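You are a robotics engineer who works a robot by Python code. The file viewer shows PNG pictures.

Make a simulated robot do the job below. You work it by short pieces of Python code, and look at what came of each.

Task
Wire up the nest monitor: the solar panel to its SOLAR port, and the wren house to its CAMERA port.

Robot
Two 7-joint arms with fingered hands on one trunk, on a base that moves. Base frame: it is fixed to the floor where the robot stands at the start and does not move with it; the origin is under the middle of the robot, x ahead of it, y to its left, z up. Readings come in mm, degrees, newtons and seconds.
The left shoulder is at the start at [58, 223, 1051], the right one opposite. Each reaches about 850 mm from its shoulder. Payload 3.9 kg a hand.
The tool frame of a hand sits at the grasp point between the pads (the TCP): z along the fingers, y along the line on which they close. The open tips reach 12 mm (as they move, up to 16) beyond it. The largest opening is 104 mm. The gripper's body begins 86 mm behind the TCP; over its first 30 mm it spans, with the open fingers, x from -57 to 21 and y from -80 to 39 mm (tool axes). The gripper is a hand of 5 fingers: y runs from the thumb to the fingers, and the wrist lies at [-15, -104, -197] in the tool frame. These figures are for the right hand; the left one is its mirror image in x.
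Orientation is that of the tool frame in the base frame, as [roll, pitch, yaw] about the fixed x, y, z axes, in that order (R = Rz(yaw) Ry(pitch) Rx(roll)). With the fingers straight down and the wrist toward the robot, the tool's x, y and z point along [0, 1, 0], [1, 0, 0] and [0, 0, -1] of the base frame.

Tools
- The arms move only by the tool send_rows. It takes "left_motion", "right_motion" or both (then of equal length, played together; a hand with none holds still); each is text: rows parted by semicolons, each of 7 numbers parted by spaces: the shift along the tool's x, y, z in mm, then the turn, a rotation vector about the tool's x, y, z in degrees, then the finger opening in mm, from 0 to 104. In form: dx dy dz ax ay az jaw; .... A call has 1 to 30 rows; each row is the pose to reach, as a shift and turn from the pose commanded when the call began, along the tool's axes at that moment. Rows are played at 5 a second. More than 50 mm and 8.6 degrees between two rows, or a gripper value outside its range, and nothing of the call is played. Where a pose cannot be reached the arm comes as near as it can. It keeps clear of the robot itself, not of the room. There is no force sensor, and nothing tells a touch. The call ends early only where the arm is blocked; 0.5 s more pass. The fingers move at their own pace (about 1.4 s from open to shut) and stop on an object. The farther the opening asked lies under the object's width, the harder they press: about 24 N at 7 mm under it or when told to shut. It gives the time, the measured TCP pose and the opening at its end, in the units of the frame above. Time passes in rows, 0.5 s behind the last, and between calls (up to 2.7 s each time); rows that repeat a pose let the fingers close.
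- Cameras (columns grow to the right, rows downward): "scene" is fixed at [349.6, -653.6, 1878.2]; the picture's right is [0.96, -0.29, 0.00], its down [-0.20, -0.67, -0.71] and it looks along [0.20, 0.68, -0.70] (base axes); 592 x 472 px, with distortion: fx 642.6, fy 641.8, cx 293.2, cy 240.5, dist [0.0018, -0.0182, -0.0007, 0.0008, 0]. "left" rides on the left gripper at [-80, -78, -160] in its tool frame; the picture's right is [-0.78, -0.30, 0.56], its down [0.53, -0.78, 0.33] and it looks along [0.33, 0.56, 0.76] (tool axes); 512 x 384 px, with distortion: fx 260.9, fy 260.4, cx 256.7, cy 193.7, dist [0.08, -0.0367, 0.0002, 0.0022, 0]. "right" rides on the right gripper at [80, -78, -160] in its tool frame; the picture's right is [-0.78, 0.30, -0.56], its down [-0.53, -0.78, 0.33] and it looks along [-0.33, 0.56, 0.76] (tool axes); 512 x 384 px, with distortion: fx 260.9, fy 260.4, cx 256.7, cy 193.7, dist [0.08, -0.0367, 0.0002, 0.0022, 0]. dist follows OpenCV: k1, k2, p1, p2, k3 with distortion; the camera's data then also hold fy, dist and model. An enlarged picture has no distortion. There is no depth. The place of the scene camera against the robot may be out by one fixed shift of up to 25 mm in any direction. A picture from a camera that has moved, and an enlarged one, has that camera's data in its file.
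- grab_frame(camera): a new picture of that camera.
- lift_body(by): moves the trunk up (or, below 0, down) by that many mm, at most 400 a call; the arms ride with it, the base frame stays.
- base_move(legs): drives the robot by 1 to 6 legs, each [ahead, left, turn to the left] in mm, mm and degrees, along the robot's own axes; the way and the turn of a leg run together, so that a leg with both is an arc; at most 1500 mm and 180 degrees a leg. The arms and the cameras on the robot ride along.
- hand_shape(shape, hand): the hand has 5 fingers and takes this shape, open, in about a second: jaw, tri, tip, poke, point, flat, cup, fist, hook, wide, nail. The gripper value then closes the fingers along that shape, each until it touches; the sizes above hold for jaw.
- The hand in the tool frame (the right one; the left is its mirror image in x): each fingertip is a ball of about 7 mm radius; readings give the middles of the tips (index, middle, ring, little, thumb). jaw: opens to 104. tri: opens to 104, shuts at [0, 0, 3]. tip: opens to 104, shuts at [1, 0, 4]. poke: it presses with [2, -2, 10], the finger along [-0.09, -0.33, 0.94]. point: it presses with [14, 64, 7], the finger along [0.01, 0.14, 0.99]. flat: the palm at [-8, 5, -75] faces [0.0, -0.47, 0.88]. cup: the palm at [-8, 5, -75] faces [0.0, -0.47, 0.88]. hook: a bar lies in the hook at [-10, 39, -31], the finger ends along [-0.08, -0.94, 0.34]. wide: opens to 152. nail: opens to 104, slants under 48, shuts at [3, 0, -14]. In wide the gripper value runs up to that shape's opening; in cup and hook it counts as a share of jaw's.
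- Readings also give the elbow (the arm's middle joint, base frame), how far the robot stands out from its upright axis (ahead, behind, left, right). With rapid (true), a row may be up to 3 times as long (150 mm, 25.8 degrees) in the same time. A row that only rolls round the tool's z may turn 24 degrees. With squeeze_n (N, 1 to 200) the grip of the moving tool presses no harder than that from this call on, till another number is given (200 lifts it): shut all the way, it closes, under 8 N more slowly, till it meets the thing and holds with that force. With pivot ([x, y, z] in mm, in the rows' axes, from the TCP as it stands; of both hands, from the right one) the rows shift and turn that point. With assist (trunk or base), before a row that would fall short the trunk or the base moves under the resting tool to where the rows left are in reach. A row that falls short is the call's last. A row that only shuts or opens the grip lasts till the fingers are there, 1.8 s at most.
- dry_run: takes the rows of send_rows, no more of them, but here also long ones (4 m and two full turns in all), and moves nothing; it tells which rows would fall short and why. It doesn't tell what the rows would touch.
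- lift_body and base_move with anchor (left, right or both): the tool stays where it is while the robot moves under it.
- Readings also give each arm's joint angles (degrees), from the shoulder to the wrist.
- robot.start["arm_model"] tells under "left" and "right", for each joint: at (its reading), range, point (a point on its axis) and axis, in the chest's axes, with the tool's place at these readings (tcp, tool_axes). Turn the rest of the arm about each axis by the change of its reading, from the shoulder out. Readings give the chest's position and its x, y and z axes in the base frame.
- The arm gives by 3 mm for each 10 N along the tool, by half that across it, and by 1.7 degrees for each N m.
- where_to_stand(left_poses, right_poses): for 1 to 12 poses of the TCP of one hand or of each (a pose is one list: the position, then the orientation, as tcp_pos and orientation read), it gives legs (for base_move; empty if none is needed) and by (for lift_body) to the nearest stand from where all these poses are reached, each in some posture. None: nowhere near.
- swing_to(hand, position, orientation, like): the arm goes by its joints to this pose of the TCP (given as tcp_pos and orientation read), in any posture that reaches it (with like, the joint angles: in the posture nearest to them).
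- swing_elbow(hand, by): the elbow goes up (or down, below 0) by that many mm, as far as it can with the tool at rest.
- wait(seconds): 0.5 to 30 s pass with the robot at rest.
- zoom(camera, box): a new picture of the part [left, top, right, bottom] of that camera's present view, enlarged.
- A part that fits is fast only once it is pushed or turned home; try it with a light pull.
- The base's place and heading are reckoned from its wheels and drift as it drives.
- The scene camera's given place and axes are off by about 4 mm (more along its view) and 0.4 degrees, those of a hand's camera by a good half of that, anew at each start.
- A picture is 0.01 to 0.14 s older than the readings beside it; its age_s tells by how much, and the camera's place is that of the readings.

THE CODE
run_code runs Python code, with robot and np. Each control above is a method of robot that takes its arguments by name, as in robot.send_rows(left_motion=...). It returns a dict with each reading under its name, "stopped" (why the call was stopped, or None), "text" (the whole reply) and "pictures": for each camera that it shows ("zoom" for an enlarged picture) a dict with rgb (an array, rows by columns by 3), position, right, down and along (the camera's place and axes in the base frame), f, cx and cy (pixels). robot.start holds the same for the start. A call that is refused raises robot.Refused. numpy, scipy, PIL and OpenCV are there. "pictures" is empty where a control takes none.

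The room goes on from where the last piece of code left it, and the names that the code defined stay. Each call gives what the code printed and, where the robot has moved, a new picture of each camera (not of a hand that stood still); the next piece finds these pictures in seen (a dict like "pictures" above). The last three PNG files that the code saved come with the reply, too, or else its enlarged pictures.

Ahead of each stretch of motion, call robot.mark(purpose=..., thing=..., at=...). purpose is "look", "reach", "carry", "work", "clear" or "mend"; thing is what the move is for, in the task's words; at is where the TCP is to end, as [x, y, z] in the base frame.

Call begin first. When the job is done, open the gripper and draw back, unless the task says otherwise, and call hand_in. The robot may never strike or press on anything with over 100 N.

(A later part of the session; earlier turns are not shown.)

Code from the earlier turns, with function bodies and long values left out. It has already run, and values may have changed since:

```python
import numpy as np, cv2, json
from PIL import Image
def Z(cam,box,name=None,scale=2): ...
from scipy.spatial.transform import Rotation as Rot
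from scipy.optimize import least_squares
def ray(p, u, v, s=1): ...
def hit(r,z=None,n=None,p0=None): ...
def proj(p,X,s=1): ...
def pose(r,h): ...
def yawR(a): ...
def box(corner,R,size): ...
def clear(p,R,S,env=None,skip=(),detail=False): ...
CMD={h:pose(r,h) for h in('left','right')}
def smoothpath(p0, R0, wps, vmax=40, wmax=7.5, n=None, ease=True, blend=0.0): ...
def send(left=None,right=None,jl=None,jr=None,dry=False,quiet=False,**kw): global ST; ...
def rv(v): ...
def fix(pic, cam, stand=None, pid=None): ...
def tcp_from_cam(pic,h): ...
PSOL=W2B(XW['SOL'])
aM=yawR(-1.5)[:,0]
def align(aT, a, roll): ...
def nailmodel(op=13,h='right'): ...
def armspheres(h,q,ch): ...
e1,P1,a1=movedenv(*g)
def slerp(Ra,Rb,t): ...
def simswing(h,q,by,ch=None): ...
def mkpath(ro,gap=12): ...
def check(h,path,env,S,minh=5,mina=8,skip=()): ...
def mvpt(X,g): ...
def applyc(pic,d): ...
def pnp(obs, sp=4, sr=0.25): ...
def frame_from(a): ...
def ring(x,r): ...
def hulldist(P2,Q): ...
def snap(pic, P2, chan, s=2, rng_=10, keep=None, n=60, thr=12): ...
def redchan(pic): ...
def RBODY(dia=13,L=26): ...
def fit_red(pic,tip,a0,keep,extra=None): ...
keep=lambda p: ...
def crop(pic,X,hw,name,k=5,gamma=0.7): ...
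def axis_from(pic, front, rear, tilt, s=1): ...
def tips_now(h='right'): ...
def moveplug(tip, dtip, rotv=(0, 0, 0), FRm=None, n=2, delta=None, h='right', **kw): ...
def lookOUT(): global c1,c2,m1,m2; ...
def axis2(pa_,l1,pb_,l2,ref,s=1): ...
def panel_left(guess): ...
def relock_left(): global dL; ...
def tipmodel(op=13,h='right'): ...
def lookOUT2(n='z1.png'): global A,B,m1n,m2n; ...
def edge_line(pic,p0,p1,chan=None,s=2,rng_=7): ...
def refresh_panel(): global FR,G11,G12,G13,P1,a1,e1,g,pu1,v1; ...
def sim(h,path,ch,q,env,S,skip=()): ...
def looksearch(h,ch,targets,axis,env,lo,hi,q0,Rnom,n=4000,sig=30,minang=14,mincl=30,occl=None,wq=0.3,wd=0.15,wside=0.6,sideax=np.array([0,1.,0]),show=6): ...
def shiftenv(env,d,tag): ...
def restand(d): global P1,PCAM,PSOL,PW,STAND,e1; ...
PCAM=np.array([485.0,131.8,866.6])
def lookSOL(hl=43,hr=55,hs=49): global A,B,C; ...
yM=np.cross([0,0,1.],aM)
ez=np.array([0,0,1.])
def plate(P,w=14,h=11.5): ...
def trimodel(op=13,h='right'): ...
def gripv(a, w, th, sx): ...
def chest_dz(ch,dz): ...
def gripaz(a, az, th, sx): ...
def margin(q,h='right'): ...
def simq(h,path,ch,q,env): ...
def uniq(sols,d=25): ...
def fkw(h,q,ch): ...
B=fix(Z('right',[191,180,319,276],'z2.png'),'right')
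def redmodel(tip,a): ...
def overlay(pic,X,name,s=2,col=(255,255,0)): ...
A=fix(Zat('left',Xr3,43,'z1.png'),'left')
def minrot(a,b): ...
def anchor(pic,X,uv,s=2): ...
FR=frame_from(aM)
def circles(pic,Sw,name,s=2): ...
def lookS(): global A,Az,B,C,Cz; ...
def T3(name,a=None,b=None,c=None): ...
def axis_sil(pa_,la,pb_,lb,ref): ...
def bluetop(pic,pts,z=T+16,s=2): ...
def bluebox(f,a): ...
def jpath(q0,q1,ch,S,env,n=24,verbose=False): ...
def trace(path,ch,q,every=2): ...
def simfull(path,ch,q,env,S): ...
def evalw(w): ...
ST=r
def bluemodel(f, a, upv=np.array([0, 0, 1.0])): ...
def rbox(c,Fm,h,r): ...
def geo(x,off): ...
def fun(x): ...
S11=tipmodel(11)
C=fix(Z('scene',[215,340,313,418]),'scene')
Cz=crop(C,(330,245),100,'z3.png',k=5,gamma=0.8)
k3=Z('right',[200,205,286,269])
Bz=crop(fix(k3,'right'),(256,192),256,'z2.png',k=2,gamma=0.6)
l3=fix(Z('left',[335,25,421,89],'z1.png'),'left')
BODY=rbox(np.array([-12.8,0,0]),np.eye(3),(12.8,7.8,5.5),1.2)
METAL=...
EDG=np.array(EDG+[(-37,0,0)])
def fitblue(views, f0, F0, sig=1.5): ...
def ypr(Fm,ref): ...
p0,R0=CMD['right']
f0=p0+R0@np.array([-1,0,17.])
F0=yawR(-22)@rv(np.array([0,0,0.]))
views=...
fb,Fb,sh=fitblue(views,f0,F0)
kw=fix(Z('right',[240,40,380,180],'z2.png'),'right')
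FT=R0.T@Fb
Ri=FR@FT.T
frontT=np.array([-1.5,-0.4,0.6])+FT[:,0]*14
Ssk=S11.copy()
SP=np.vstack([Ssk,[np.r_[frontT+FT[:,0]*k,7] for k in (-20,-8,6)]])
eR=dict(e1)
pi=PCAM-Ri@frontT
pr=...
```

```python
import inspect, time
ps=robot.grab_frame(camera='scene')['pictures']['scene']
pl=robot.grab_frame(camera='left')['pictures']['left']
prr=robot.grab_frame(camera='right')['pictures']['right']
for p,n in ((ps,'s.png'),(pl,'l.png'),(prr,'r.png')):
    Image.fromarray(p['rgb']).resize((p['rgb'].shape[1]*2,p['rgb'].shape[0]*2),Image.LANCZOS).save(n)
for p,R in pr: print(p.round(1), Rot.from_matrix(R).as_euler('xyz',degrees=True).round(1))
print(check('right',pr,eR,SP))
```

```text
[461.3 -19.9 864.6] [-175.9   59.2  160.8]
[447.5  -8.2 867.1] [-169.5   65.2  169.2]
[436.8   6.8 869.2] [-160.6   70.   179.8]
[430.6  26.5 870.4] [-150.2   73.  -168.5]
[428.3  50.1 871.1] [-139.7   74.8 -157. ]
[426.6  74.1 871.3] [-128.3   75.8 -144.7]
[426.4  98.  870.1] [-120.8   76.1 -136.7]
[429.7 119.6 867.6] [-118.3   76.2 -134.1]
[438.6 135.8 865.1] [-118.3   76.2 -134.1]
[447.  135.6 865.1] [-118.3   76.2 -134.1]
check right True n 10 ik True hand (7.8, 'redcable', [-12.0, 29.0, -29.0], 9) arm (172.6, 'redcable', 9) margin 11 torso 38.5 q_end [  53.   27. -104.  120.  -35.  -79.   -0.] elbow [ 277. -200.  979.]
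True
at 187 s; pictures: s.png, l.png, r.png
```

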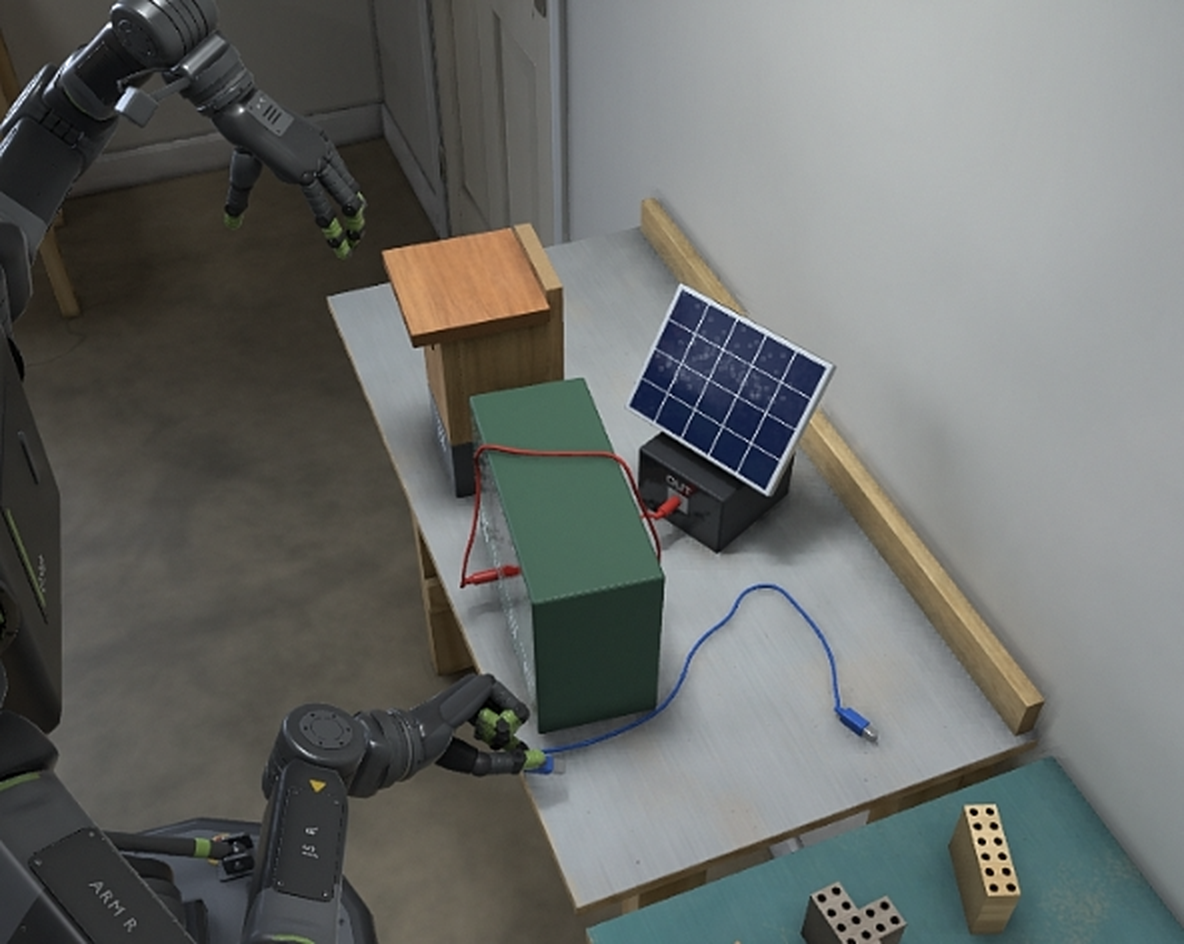

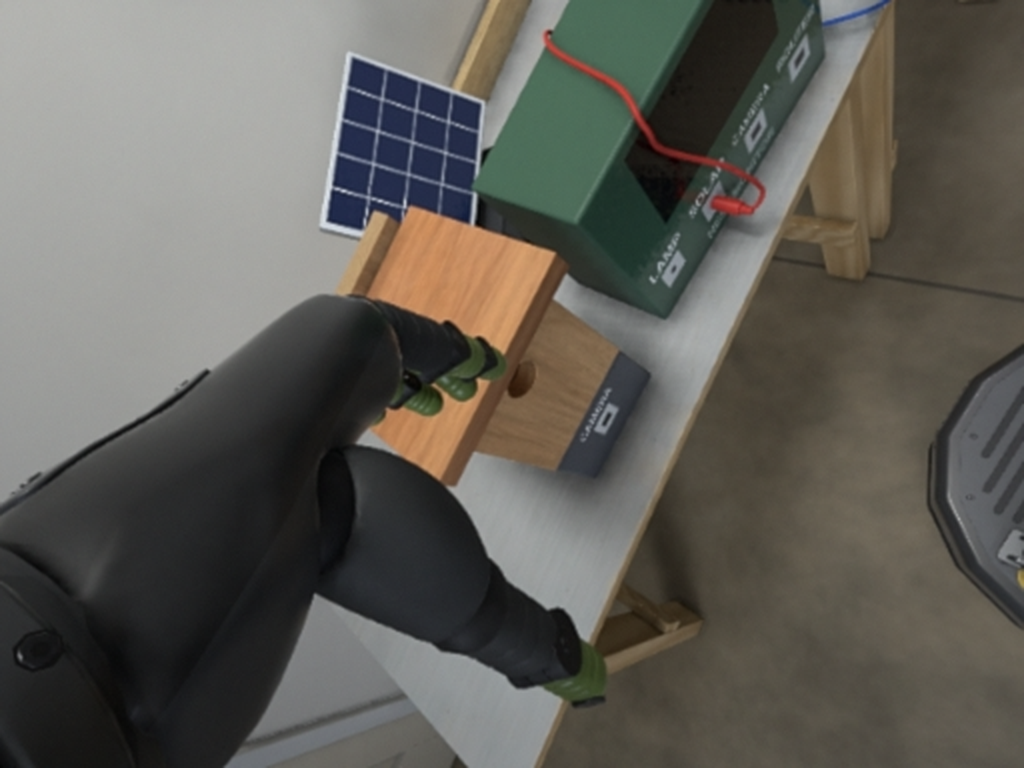

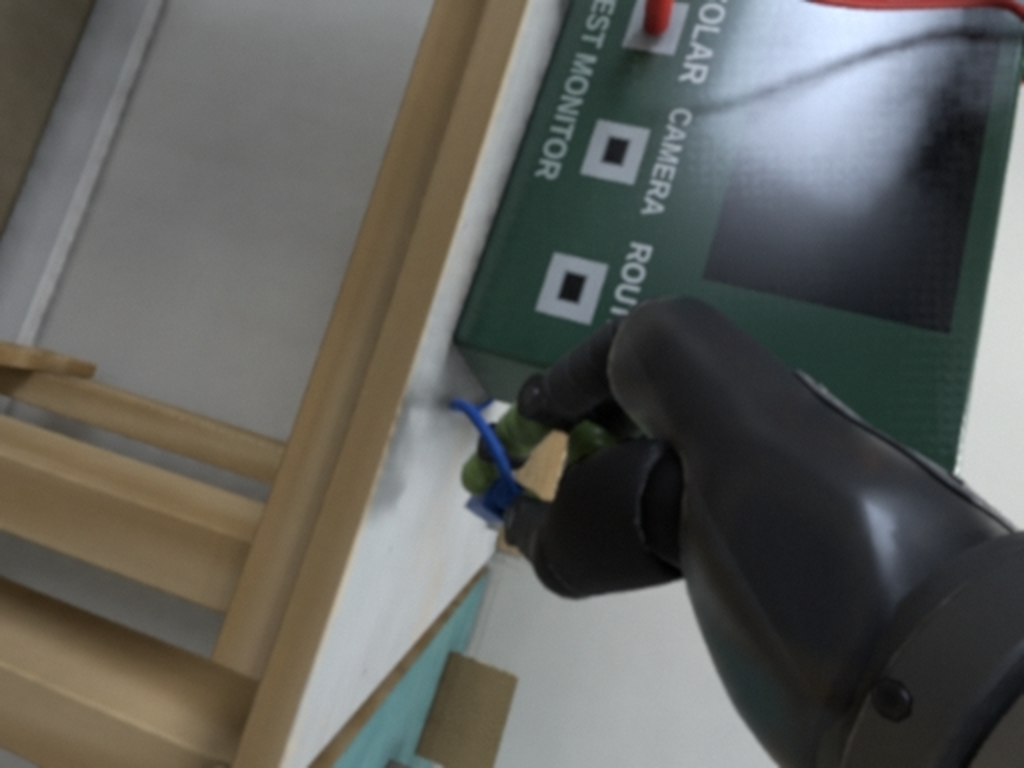

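```python
d=np.array([-1,-5,-1.])
pr2=[(p+d*min(1,(i+1)/8),R) for i,(p,R) in enumerate(pr)]
if check('right',pr2,eR,SP):
    robot.mark(purpose='carry',thing='blue plug to the monitor CAMERA port',at=[float(x) for x in pr2[-1][0]])
    r=send(right=pr2)
```

```text
check right True n 10 ik True hand (12.6, 'monitor', [-5.0, 4.0, 20.0], 9) arm (175.7, 'redcable', 9) margin 11 torso 37.7 q_end [  53.   28. -104.  120.  -36.  -78.   -0.] elbow [ 274. -205.  979.]
right t 189.1 pos [445.8 128.8 863. ] err [-0.19 -1.78 -1.13] ang err [ 0.04  0.01 -0.07] open 0.8 q [52.6, 28.2, -103.9, 120.4, -35.9, -78.2, -0.7] elbow [276.3, -208.9, 976.0]
["right joints allow a turn about the tool's z of: [150.0, -140.0]"]
at 189 s; pictures: scene, right
```

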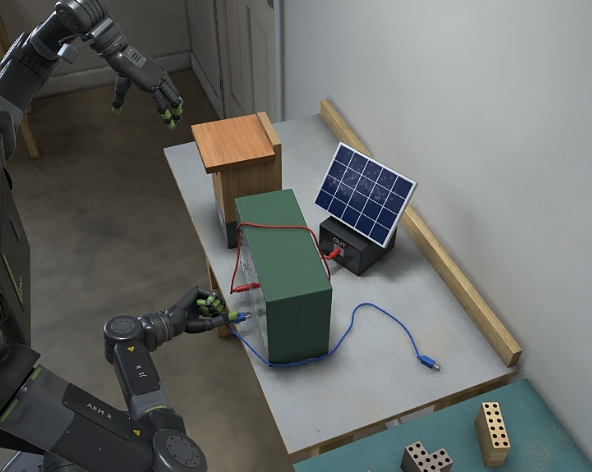

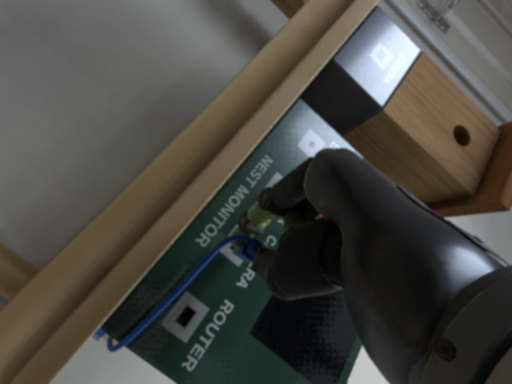

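```python
def lookC():
    global A,B,C
    A=fix(Z('left',[345,30,431,94],'z1.png'),'left'); B=fix(Z('right',[195,205,291,277],'z2.png'),'right'); C=fix(Z('scene',[195,275,293,353],'z3.png'),'scene')
lookC()
print(A['rgb'].shape,B['rgb'].shape,C['rgb'].shape)
print(proj(A,PCAM,2),proj(B,PCAM,2),proj(C,PCAM,2))
```

```text
(384, 512, 3) (384, 512, 3) (476, 592, 3)
[[413.01 432.52]] [[524.56 393.48]] [[737.78 455.83]]
at 189 s; pictures: z1.png, z2.png, z3.png
```

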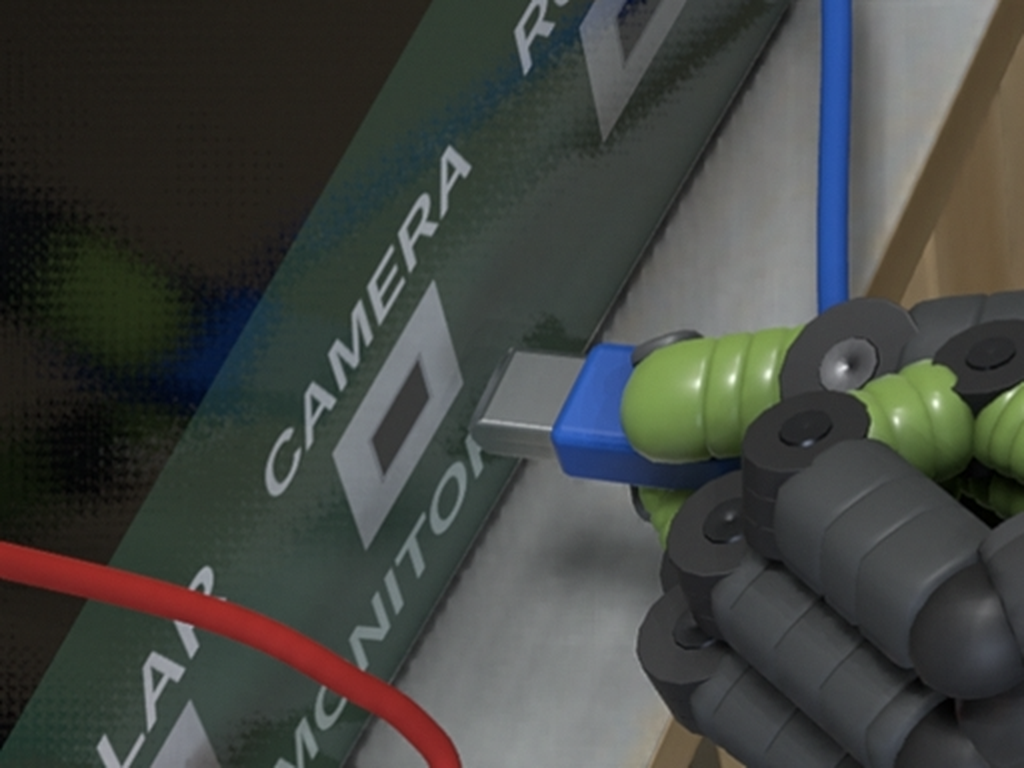

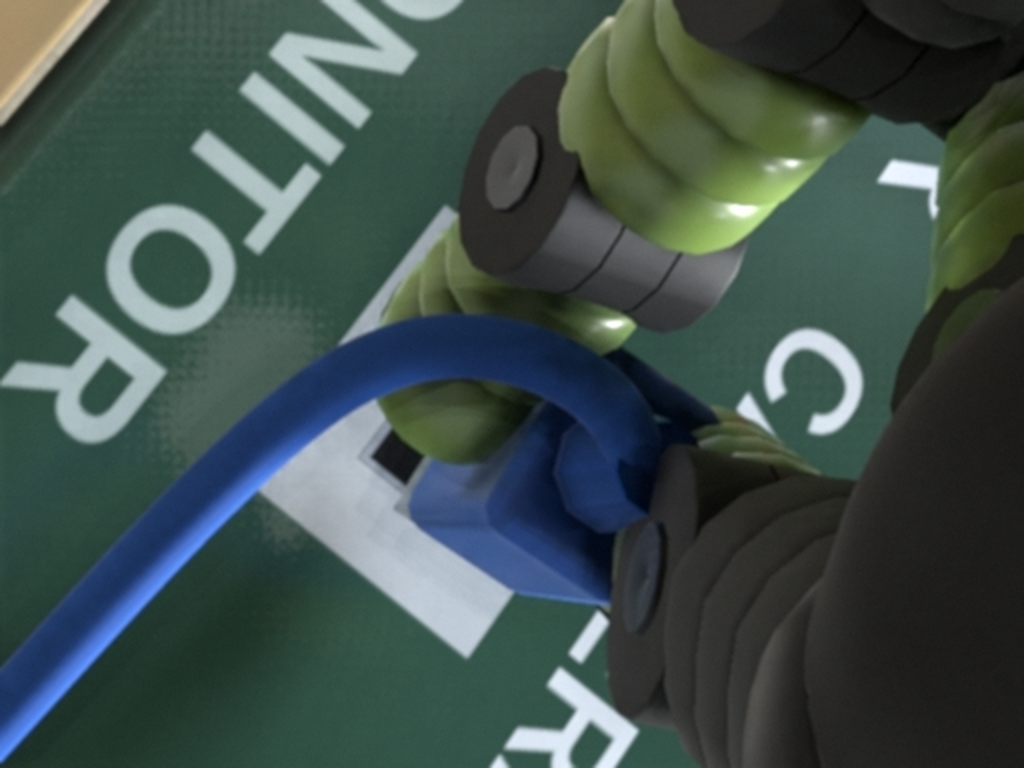

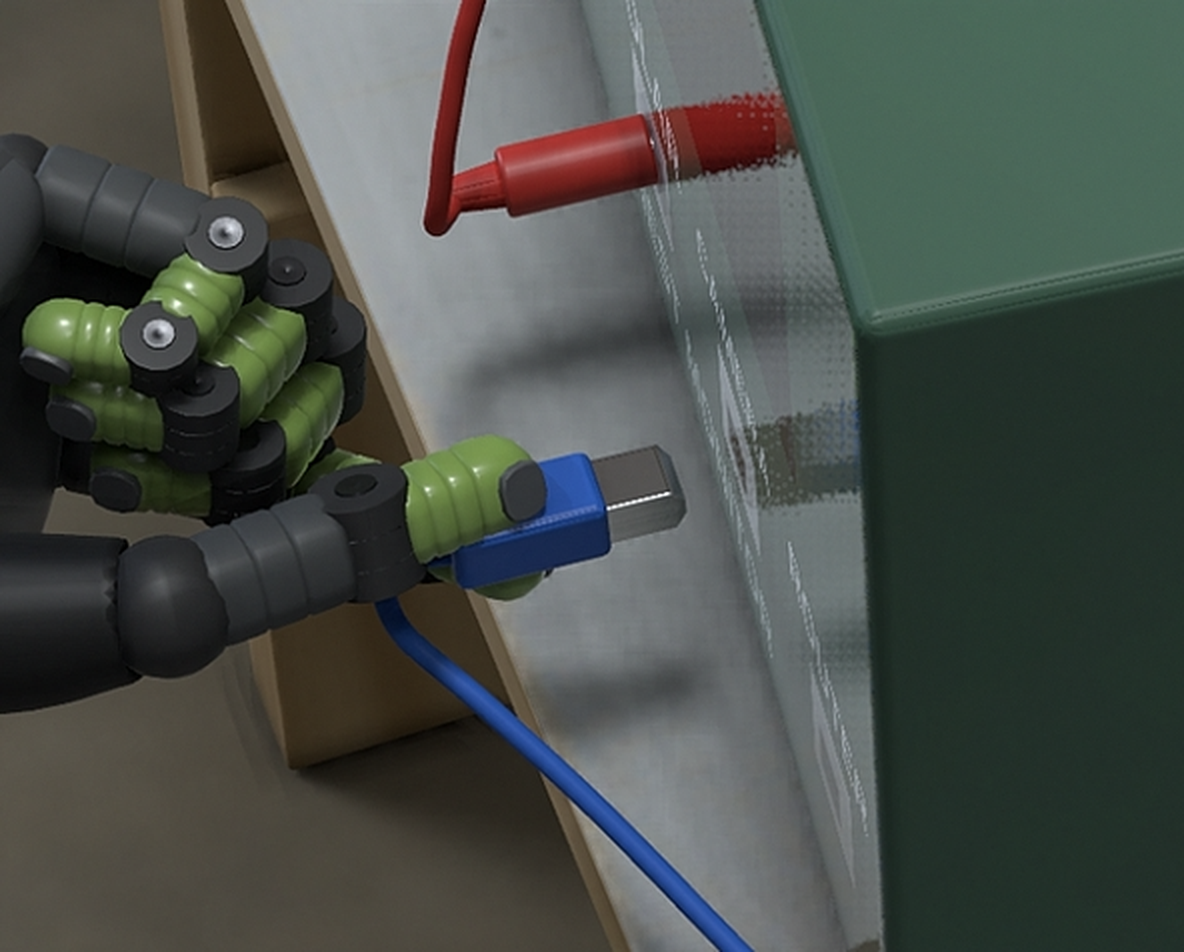

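```python
print(EDG.shape, EDG.min(0), EDG.max(0))
Az=crop(A,(250,210),105,'z1.png',k=5,gamma=0.8); Cz=crop(C,(305,245),95,'z3.png',k=6,gamma=0.8); Bz=crop(B,(235,240),125,'z2.png',k=4,gamma=0.6)
```

```text
(185, 3) [-37.   -7.4  -5.1] [13.2  7.4  5.1]
at 189 s; pictures: z1.png, z3.png, z2.png
```

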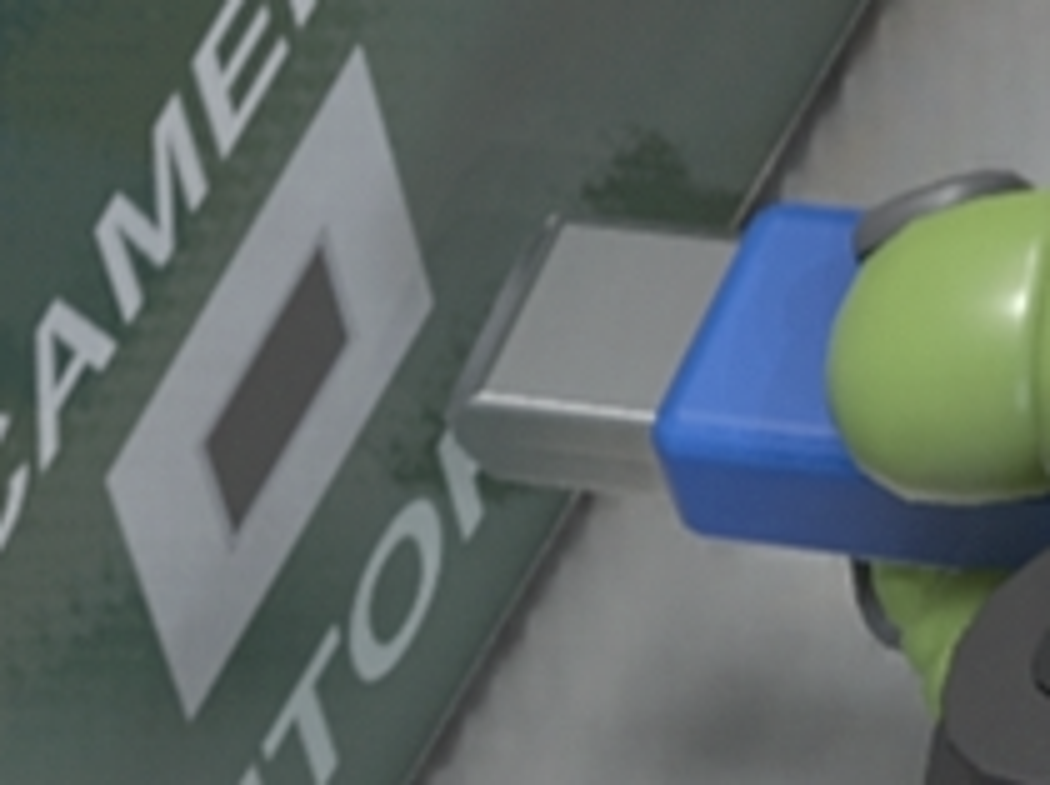

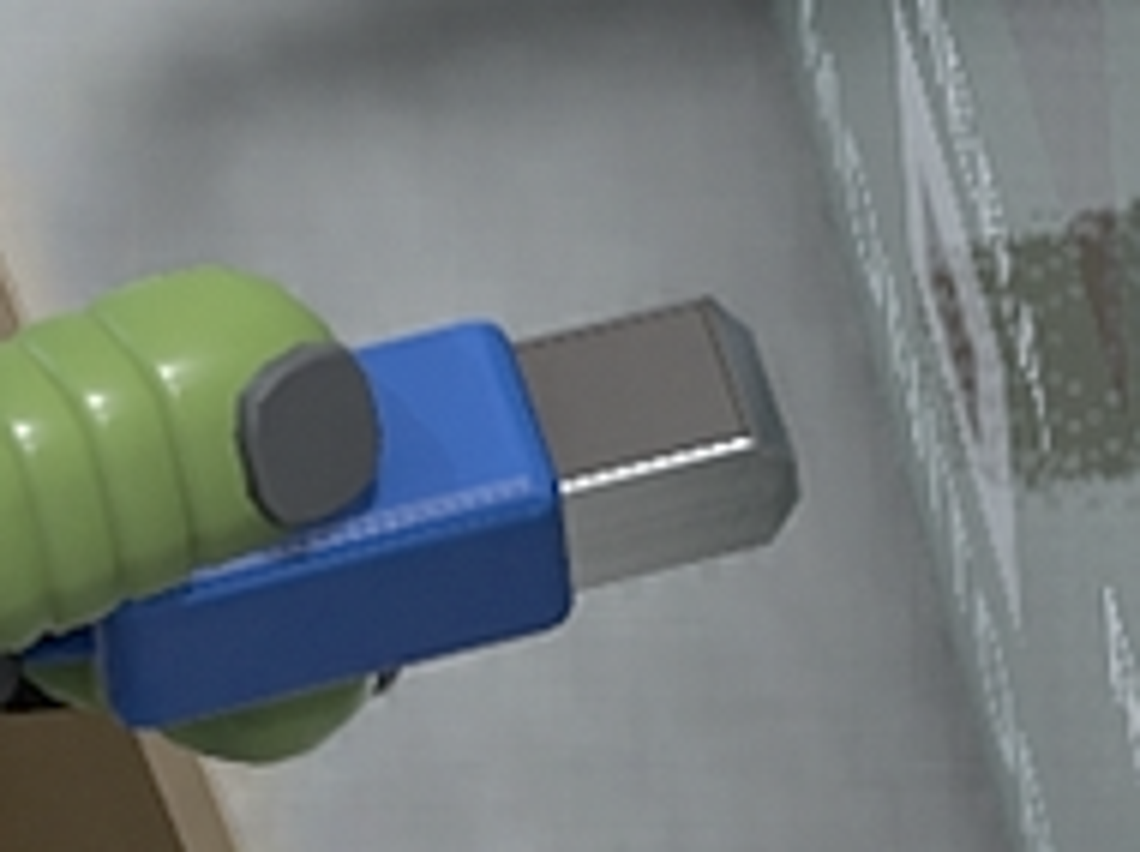

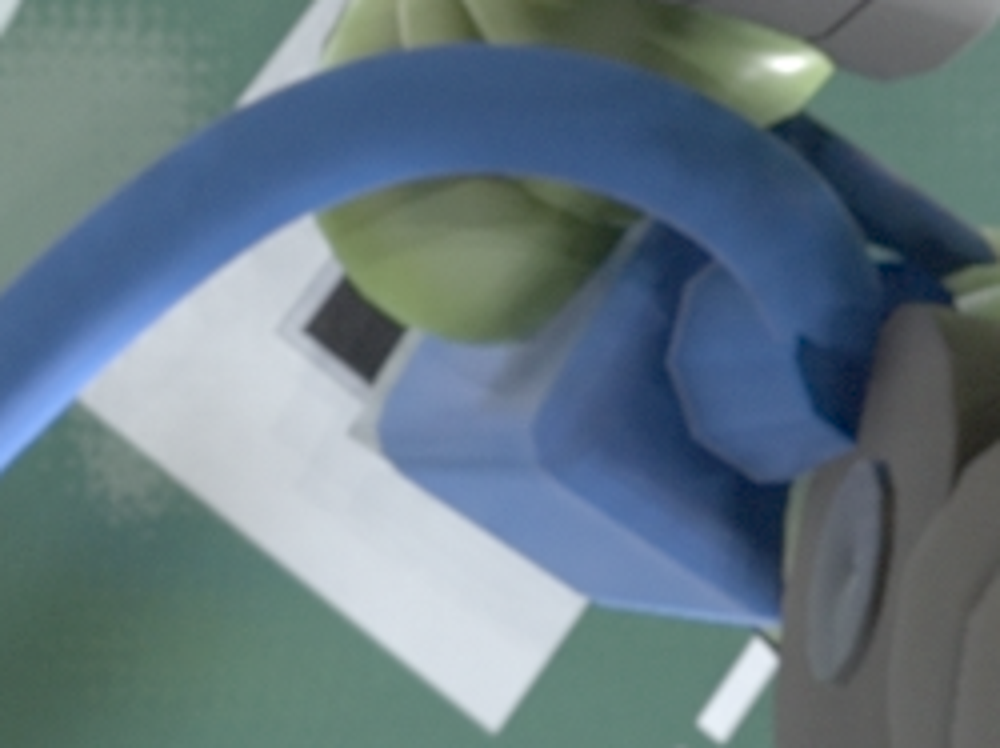

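```python
pl_=plate(PCAM)
dA=pnp([(Az,pl_['tr'],(360,45),1,4),(Az,pl_['tl'],(105,482),1,4),(Az,pl_['bl'],(191,720),1,4),(Az,pl_['br'],(433,302),1,4),(Az,PCAM,(277,391),1,4)])
A2=applyc(Az,dA)
print('scene pred',{k:proj(Cz,v)[0].round() for k,v in pl_.items()})
C2=anchor(Cz,PCAM,(951,313),1)
print('scene anch',{k:proj(C2,v)[0].round() for k,v in pl_.items()},C2['position']-Cz['position'])
dB=pnp([(Bz,pl_['br'],(76,399),1,4),(Bz,pl_['tr'],(496,735),1,4),(Bz,pl_['bl'],(454,-174),1,6),(Bz,PCAM-yM*6.65-ez*4.35,(304,330),1,8)])
B2=applyc(Bz,dB)
p,R=pose(ST,'right'); f0=p+R@frontT; F0=R@FT
views=[(A2,1,[(780,203),(755,217),(700,333),(657,418),(655,440),(685,525),(705,537),(850,555),(1000,570),(850,208)],[(555,217),(730,224),(450,405),(455,430),(485,478),(650,492),(505,300)],[],0.3),
(C2,1,[(380,342),(480,320),(505,335),(558,478),(572,600),(560,622),(400,665),(150,728),(115,715),(95,620)],[(520,342),(710,296),(752,328),(796,455),(799,495),(772,541),(580,594)],[],0.6),
(B2,1,[(415,335),(380,420),(395,465),(500,540),(590,600),(700,612),(770,622)],[(350,432),(375,455)],[],0.3)]
f,Fm,sh=fitblue(views,f0,F0)
print('front rel',FR.T@(f-PCAM),'tip rel',FR.T@(f+13.4*Fm[:,0]-PCAM),'ypr',ypr(Fm,FR))
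for pic,n,o in zip((A2,C2,B2),('z1.png','z3.png','z2.png'),sh):
    overlay(pic,np.r_[f+o+EDG@Fm.T,np.array(list(pl_.values()))],n,s=1)
```

```text
corr [-1.84  0.9  -2.77  0.05  0.01 -0.01] res [ 0.5  0.5  0.8  0.9 -0.6 -0.3  0.1 -1.  -0.9 -0.2]
scene pred {'tr': array([1002.,  393.]), 'tl': array([889.,   6.]), 'br': array([1019.,  656.]), 'bl': array([908., 269.]), 'c': array([954., 330.])}
scene anch {'tr': array([999., 376.]), 'tl': array([886., -11.]), 'br': array([1016.,  639.]), 'bl': array([905., 253.]), 'c': array([951., 314.])} [-0.02 -0.73 -0.58]
corr [-2.27  5.1   1.17 -0.08  0.22  0.31] res [-3.2 -2.8  1.4 -0.3  2.4  3.1  0.6  2.2]
rms 1.76 sd [0.3 0.4 0.4 1.6 0.7 0.4] shifts [-0.  -0.6  0.2  0.1  0.3  0.2  0.   0.3 -0.3]
front rel [-23.99  -4.98  -0.12] tip rel [-10.6   -4.43  -0.27] ypr [ 2.3  0.7 -3.5]
at 189 s; pictures: z1.png, z3.png, z2.png
```

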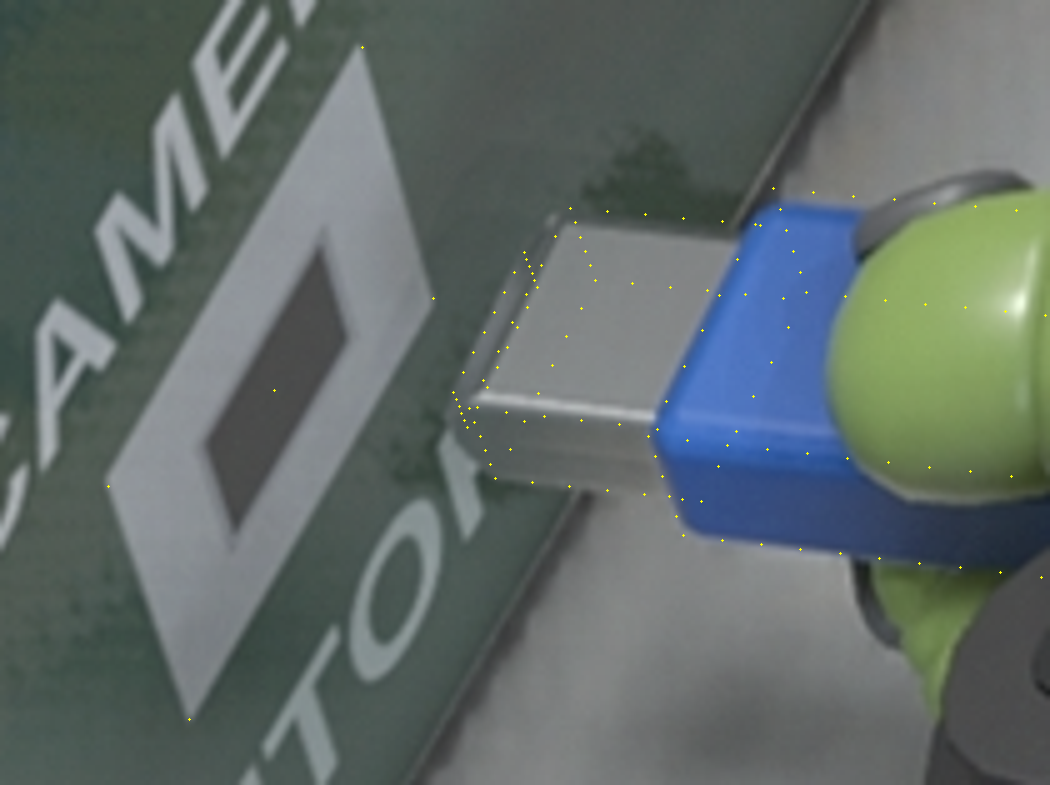

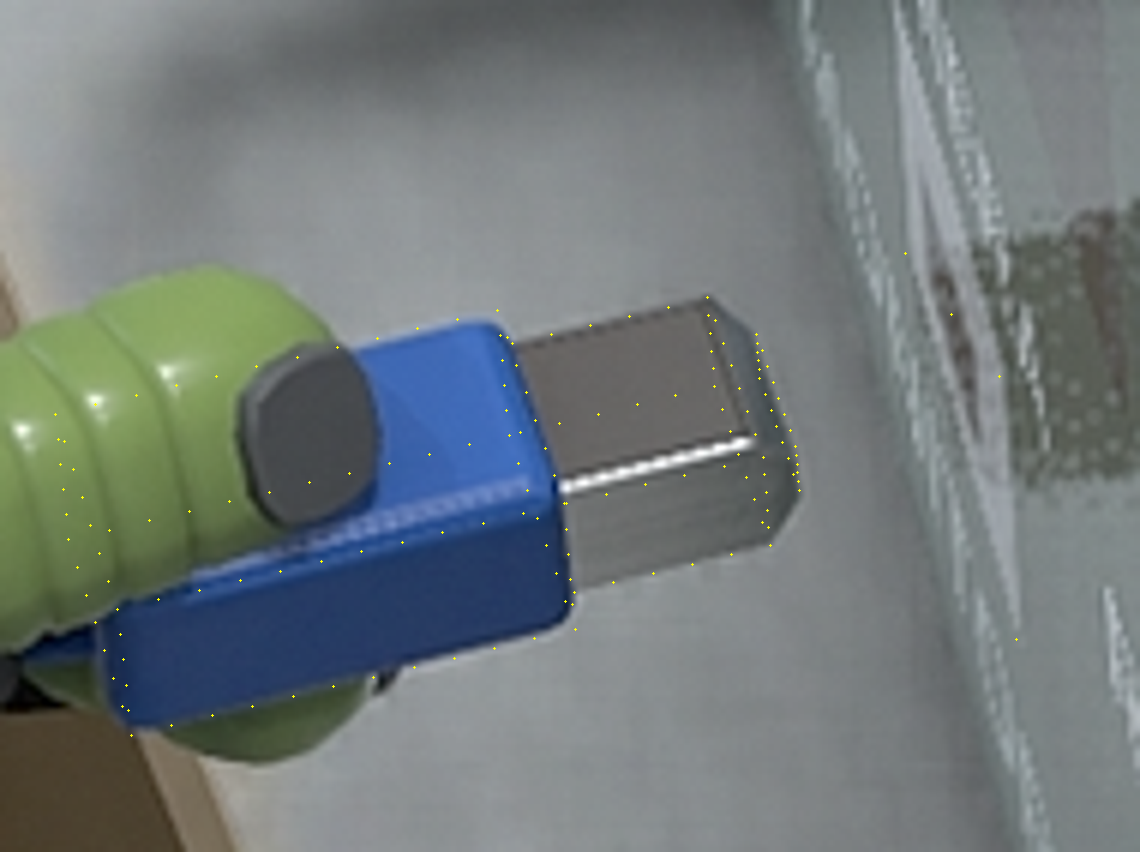

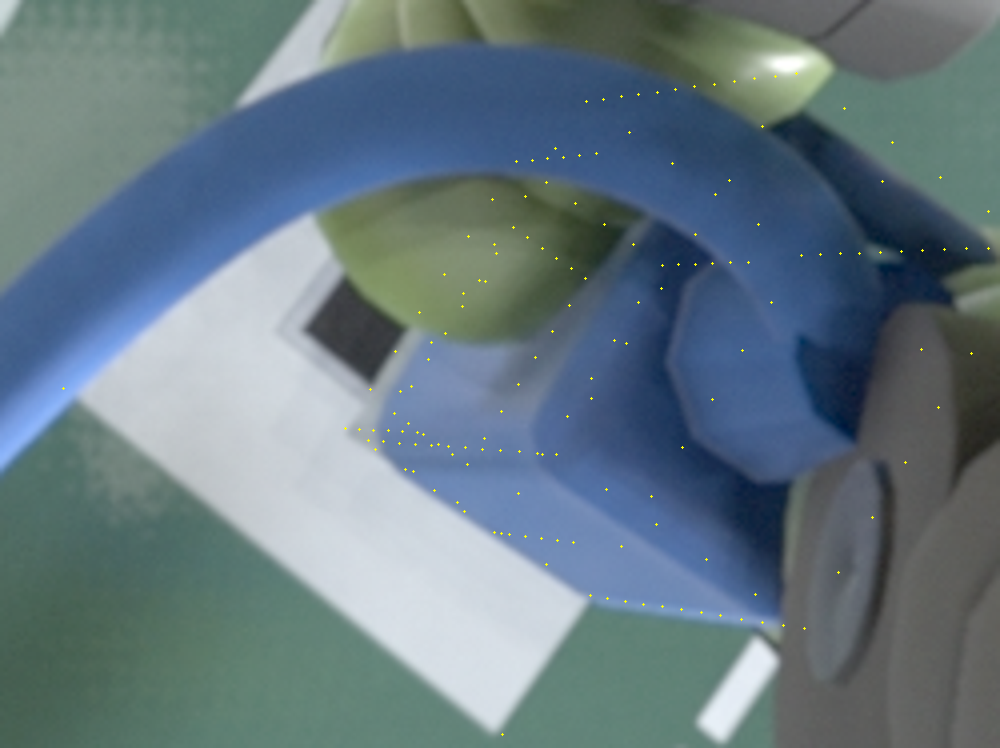

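```python
p,R=pose(ST,'right'); pc,Rc=CMD['right']
Fest=FR@Rot.from_euler('ZYX',[2.6,0.0,-3.6],degrees=True).as_matrix()
tip=PCAM+FR@np.array([-10.6,-4.4,-0.27])
FT=Rc.T@Fest; tipT=Rc.T@(tip-pc)      # in the commanded tool frame
Ri=FR@FT.T
def at_depth(d,dy=0,dz=0,P=None,F=None):
    P=PCAM if P is None else P; F=FR if F is None else F
    R_=F@FT.T
    return (P+F@np.array([d,dy,dz])-R_@tipT,R_)
path=[(0.5*(pc+at_depth(-6)[0]),slerp(Rc,Ri,0.6)),at_depth(-5),at_depth(-2),at_depth(0.5),at_depth(3)]
print(tipT,[x[0].round(1) for x in path])
check('right',path+[at_depth(13.4),at_depth(18)],eR,SP,skip=('monitor',))
robot.mark(purpose='work',thing='blue plug into the monitor CAMERA port',at=[float(x) for x in at_depth(13.4)[0]])
r=send(right=path)
lookC(); Az=crop(A,(250,210),105,'z1.png',k=5,gamma=0.8); Cz=crop(C,(335,235),95,'z3.png',k=6,gamma=0.8); Bz=crop(B,(235,240),125,'z2.png',k=4,gamma=0.6)
```

```text
[-6.89  6.5  27.5 ] [array([448.4, 133.4, 864.3]), array([451.8, 136.3, 864.5]), array([454.8, 136.2, 864.5]), array([457.3, 136.1, 864.5]), array([459.8, 136.1, 864.5])]
check right False n 7 ik True hand (-1.3, 'redcable', [-28.0, 26.0, -63.0], 6) arm (146.5, 'redcable', 6) margin 25 torso 59.3 q_end [  53.   26. -101.  115.  -35.  -76.    3.] elbow [ 278. -196.  977.]
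right t 190.9 pos [460.8 136.2 863.8] err [ 1.04  0.12 -0.66] ang err [ 0.04  0.18 -0.19] open 0.8 q [52.4, 26.1, -102.0, 117.7, -35.5, -78.9, 2.5] elbow [275.6, -196.6, 972.0]
["right joints allow a turn about the tool's z of: [140.0, -150.0]"]
at 191 s; pictures: scene, right, z1.png, z3.png, z2.png
```

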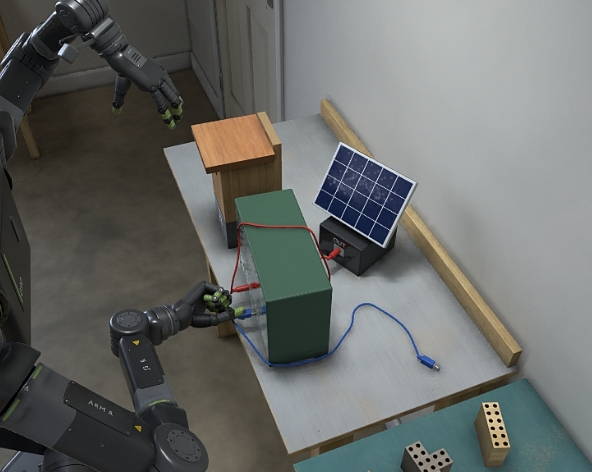

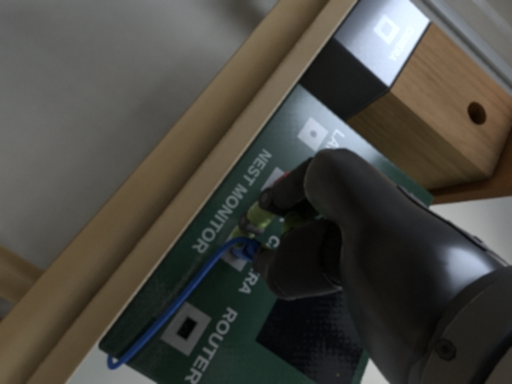

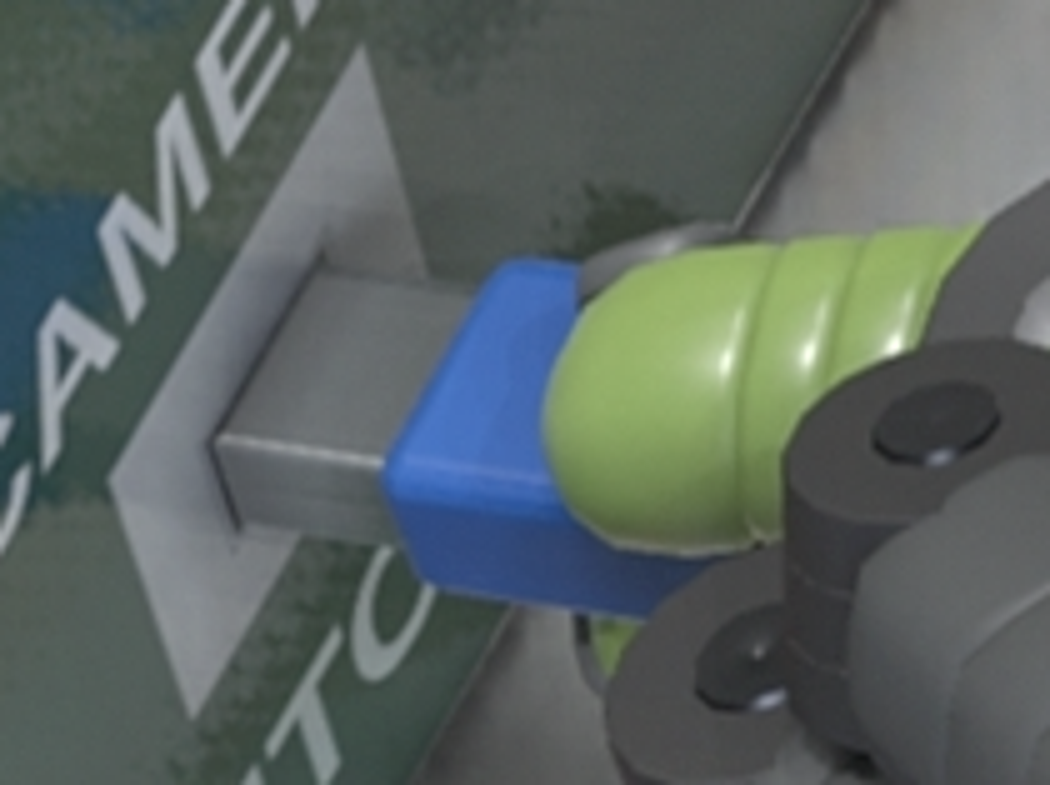

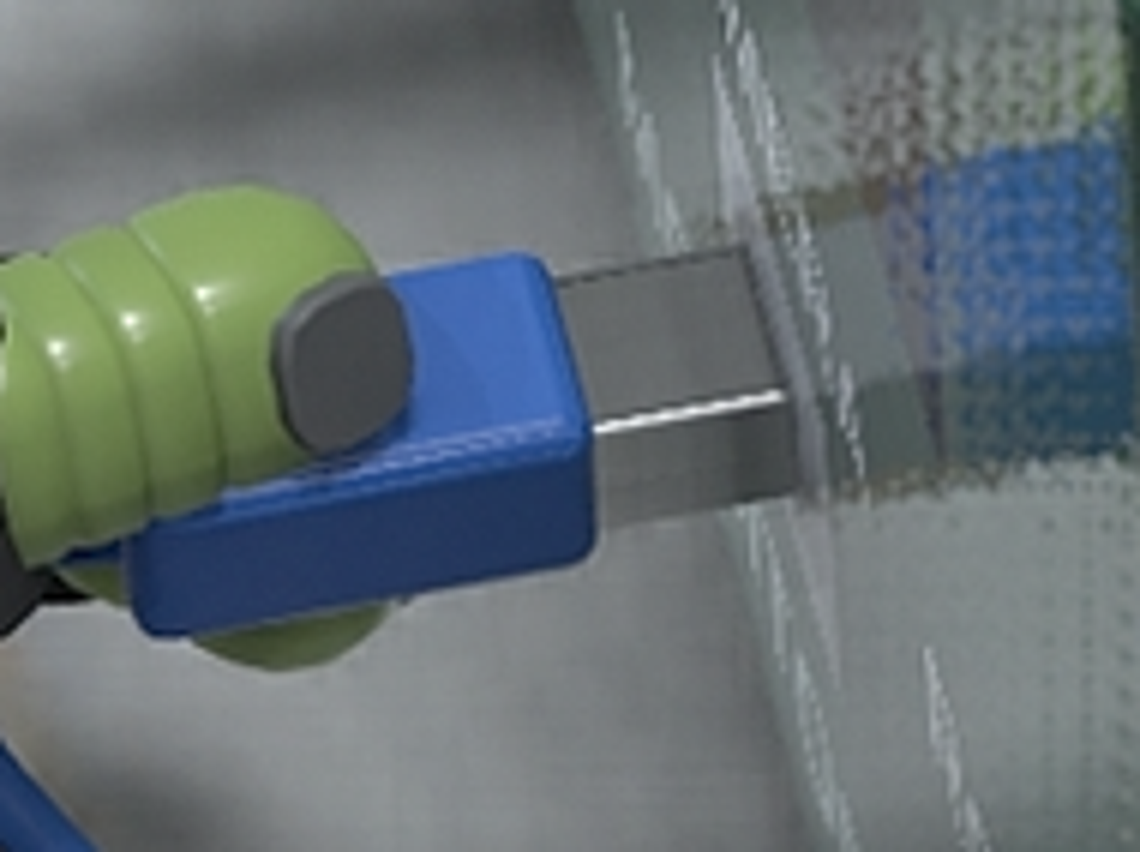

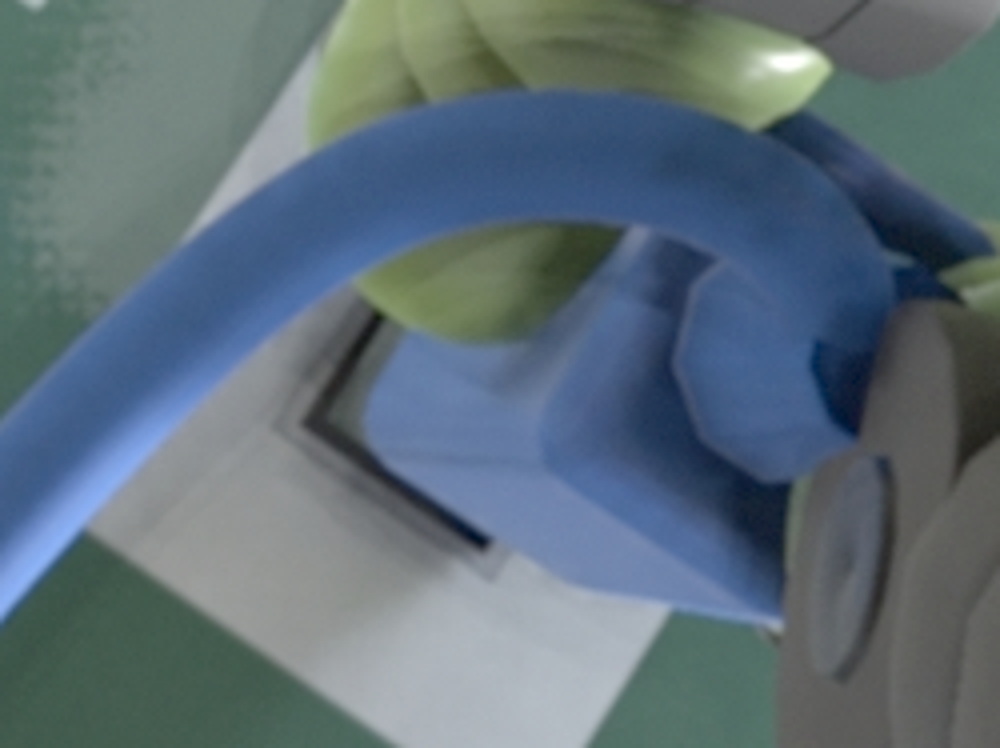

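```python
A2=applyc(Az,dA); C2=dict(Cz); C2['position']=Cz['position']+np.array([-0.02,-0.73,-0.58])
dB2=pnp([(Bz,pl_['br'],(66,517),1,15),(Bz,PCAM-yM*6.65-ez*4.35,(304,425),1,4),(Bz,PCAM-yM*6.65+ez*4.35,(487,549),1,4)])
B2=applyc(Bz,dB2)
p,R=CMD['right']; F0=R@FT; f0=PCAM-FR[:,0]*10.4
views=[(A2,1,[(530,258),(505,265),(440,375),(386,470),(388,495),(420,580),(440,590),(570,607),(650,617),(575,265)],[(330,268),(460,289),(245,525),(385,546)],[],0.3),
(C2,1,[(400,270),(520,253),(545,265),(590,420),(594,545),(580,566),(400,598),(165,636),(138,620),(128,540)],[(560,278),(740,243),(600,527),(785,493)],[],0.6),
(B2,1,[(400,333),(366,415),(380,460),(480,530),(575,588),(700,608),(770,620)],None,[],1.0)]
f,Fm,sh=fitblue(views,f0,F0)
print('front rel',FR.T@(f-PCAM),'tip rel',FR.T@(f+13.4*Fm[:,0]-PCAM),'ypr',ypr(Fm,FR))
for pic,n,o in zip((A2,C2),('z1.png','z3.png'),sh):
    overlay(pic,np.r_[f+o+EDG@Fm.T,np.array(list(pl_.values()))],n,s=1)
print(ST['right_fingertips'] if 'right_fingertips' in ST else [k for k in ST])
```

```text
corr [-2.82  4.22  2.44  0.01  0.09  0.06] res [-1.3 -2.2  0.5 -0.  -0.1  0.6]
rms 1.24 sd [0.4 0.4 0.6 1.3 0.6 0.4] shifts [-0.1 -0.1 -0.   0.3  0.5  0.2  0.1  0.1 -0.3]
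front rel [-11.38   0.18   0.03] tip rel [ 2.    0.15 -0.82] ypr [-0.1  3.6 -1.5]
[[8.5, 1.6, 3.0], [-8.2, -1.4, -57.2], [-24.2, -4.9, -64.8], [-37.7, -4.2, -71.2], [-10.3, -1.8, -1.7]]
at 191 s; pictures: z1.png, z3.png
```

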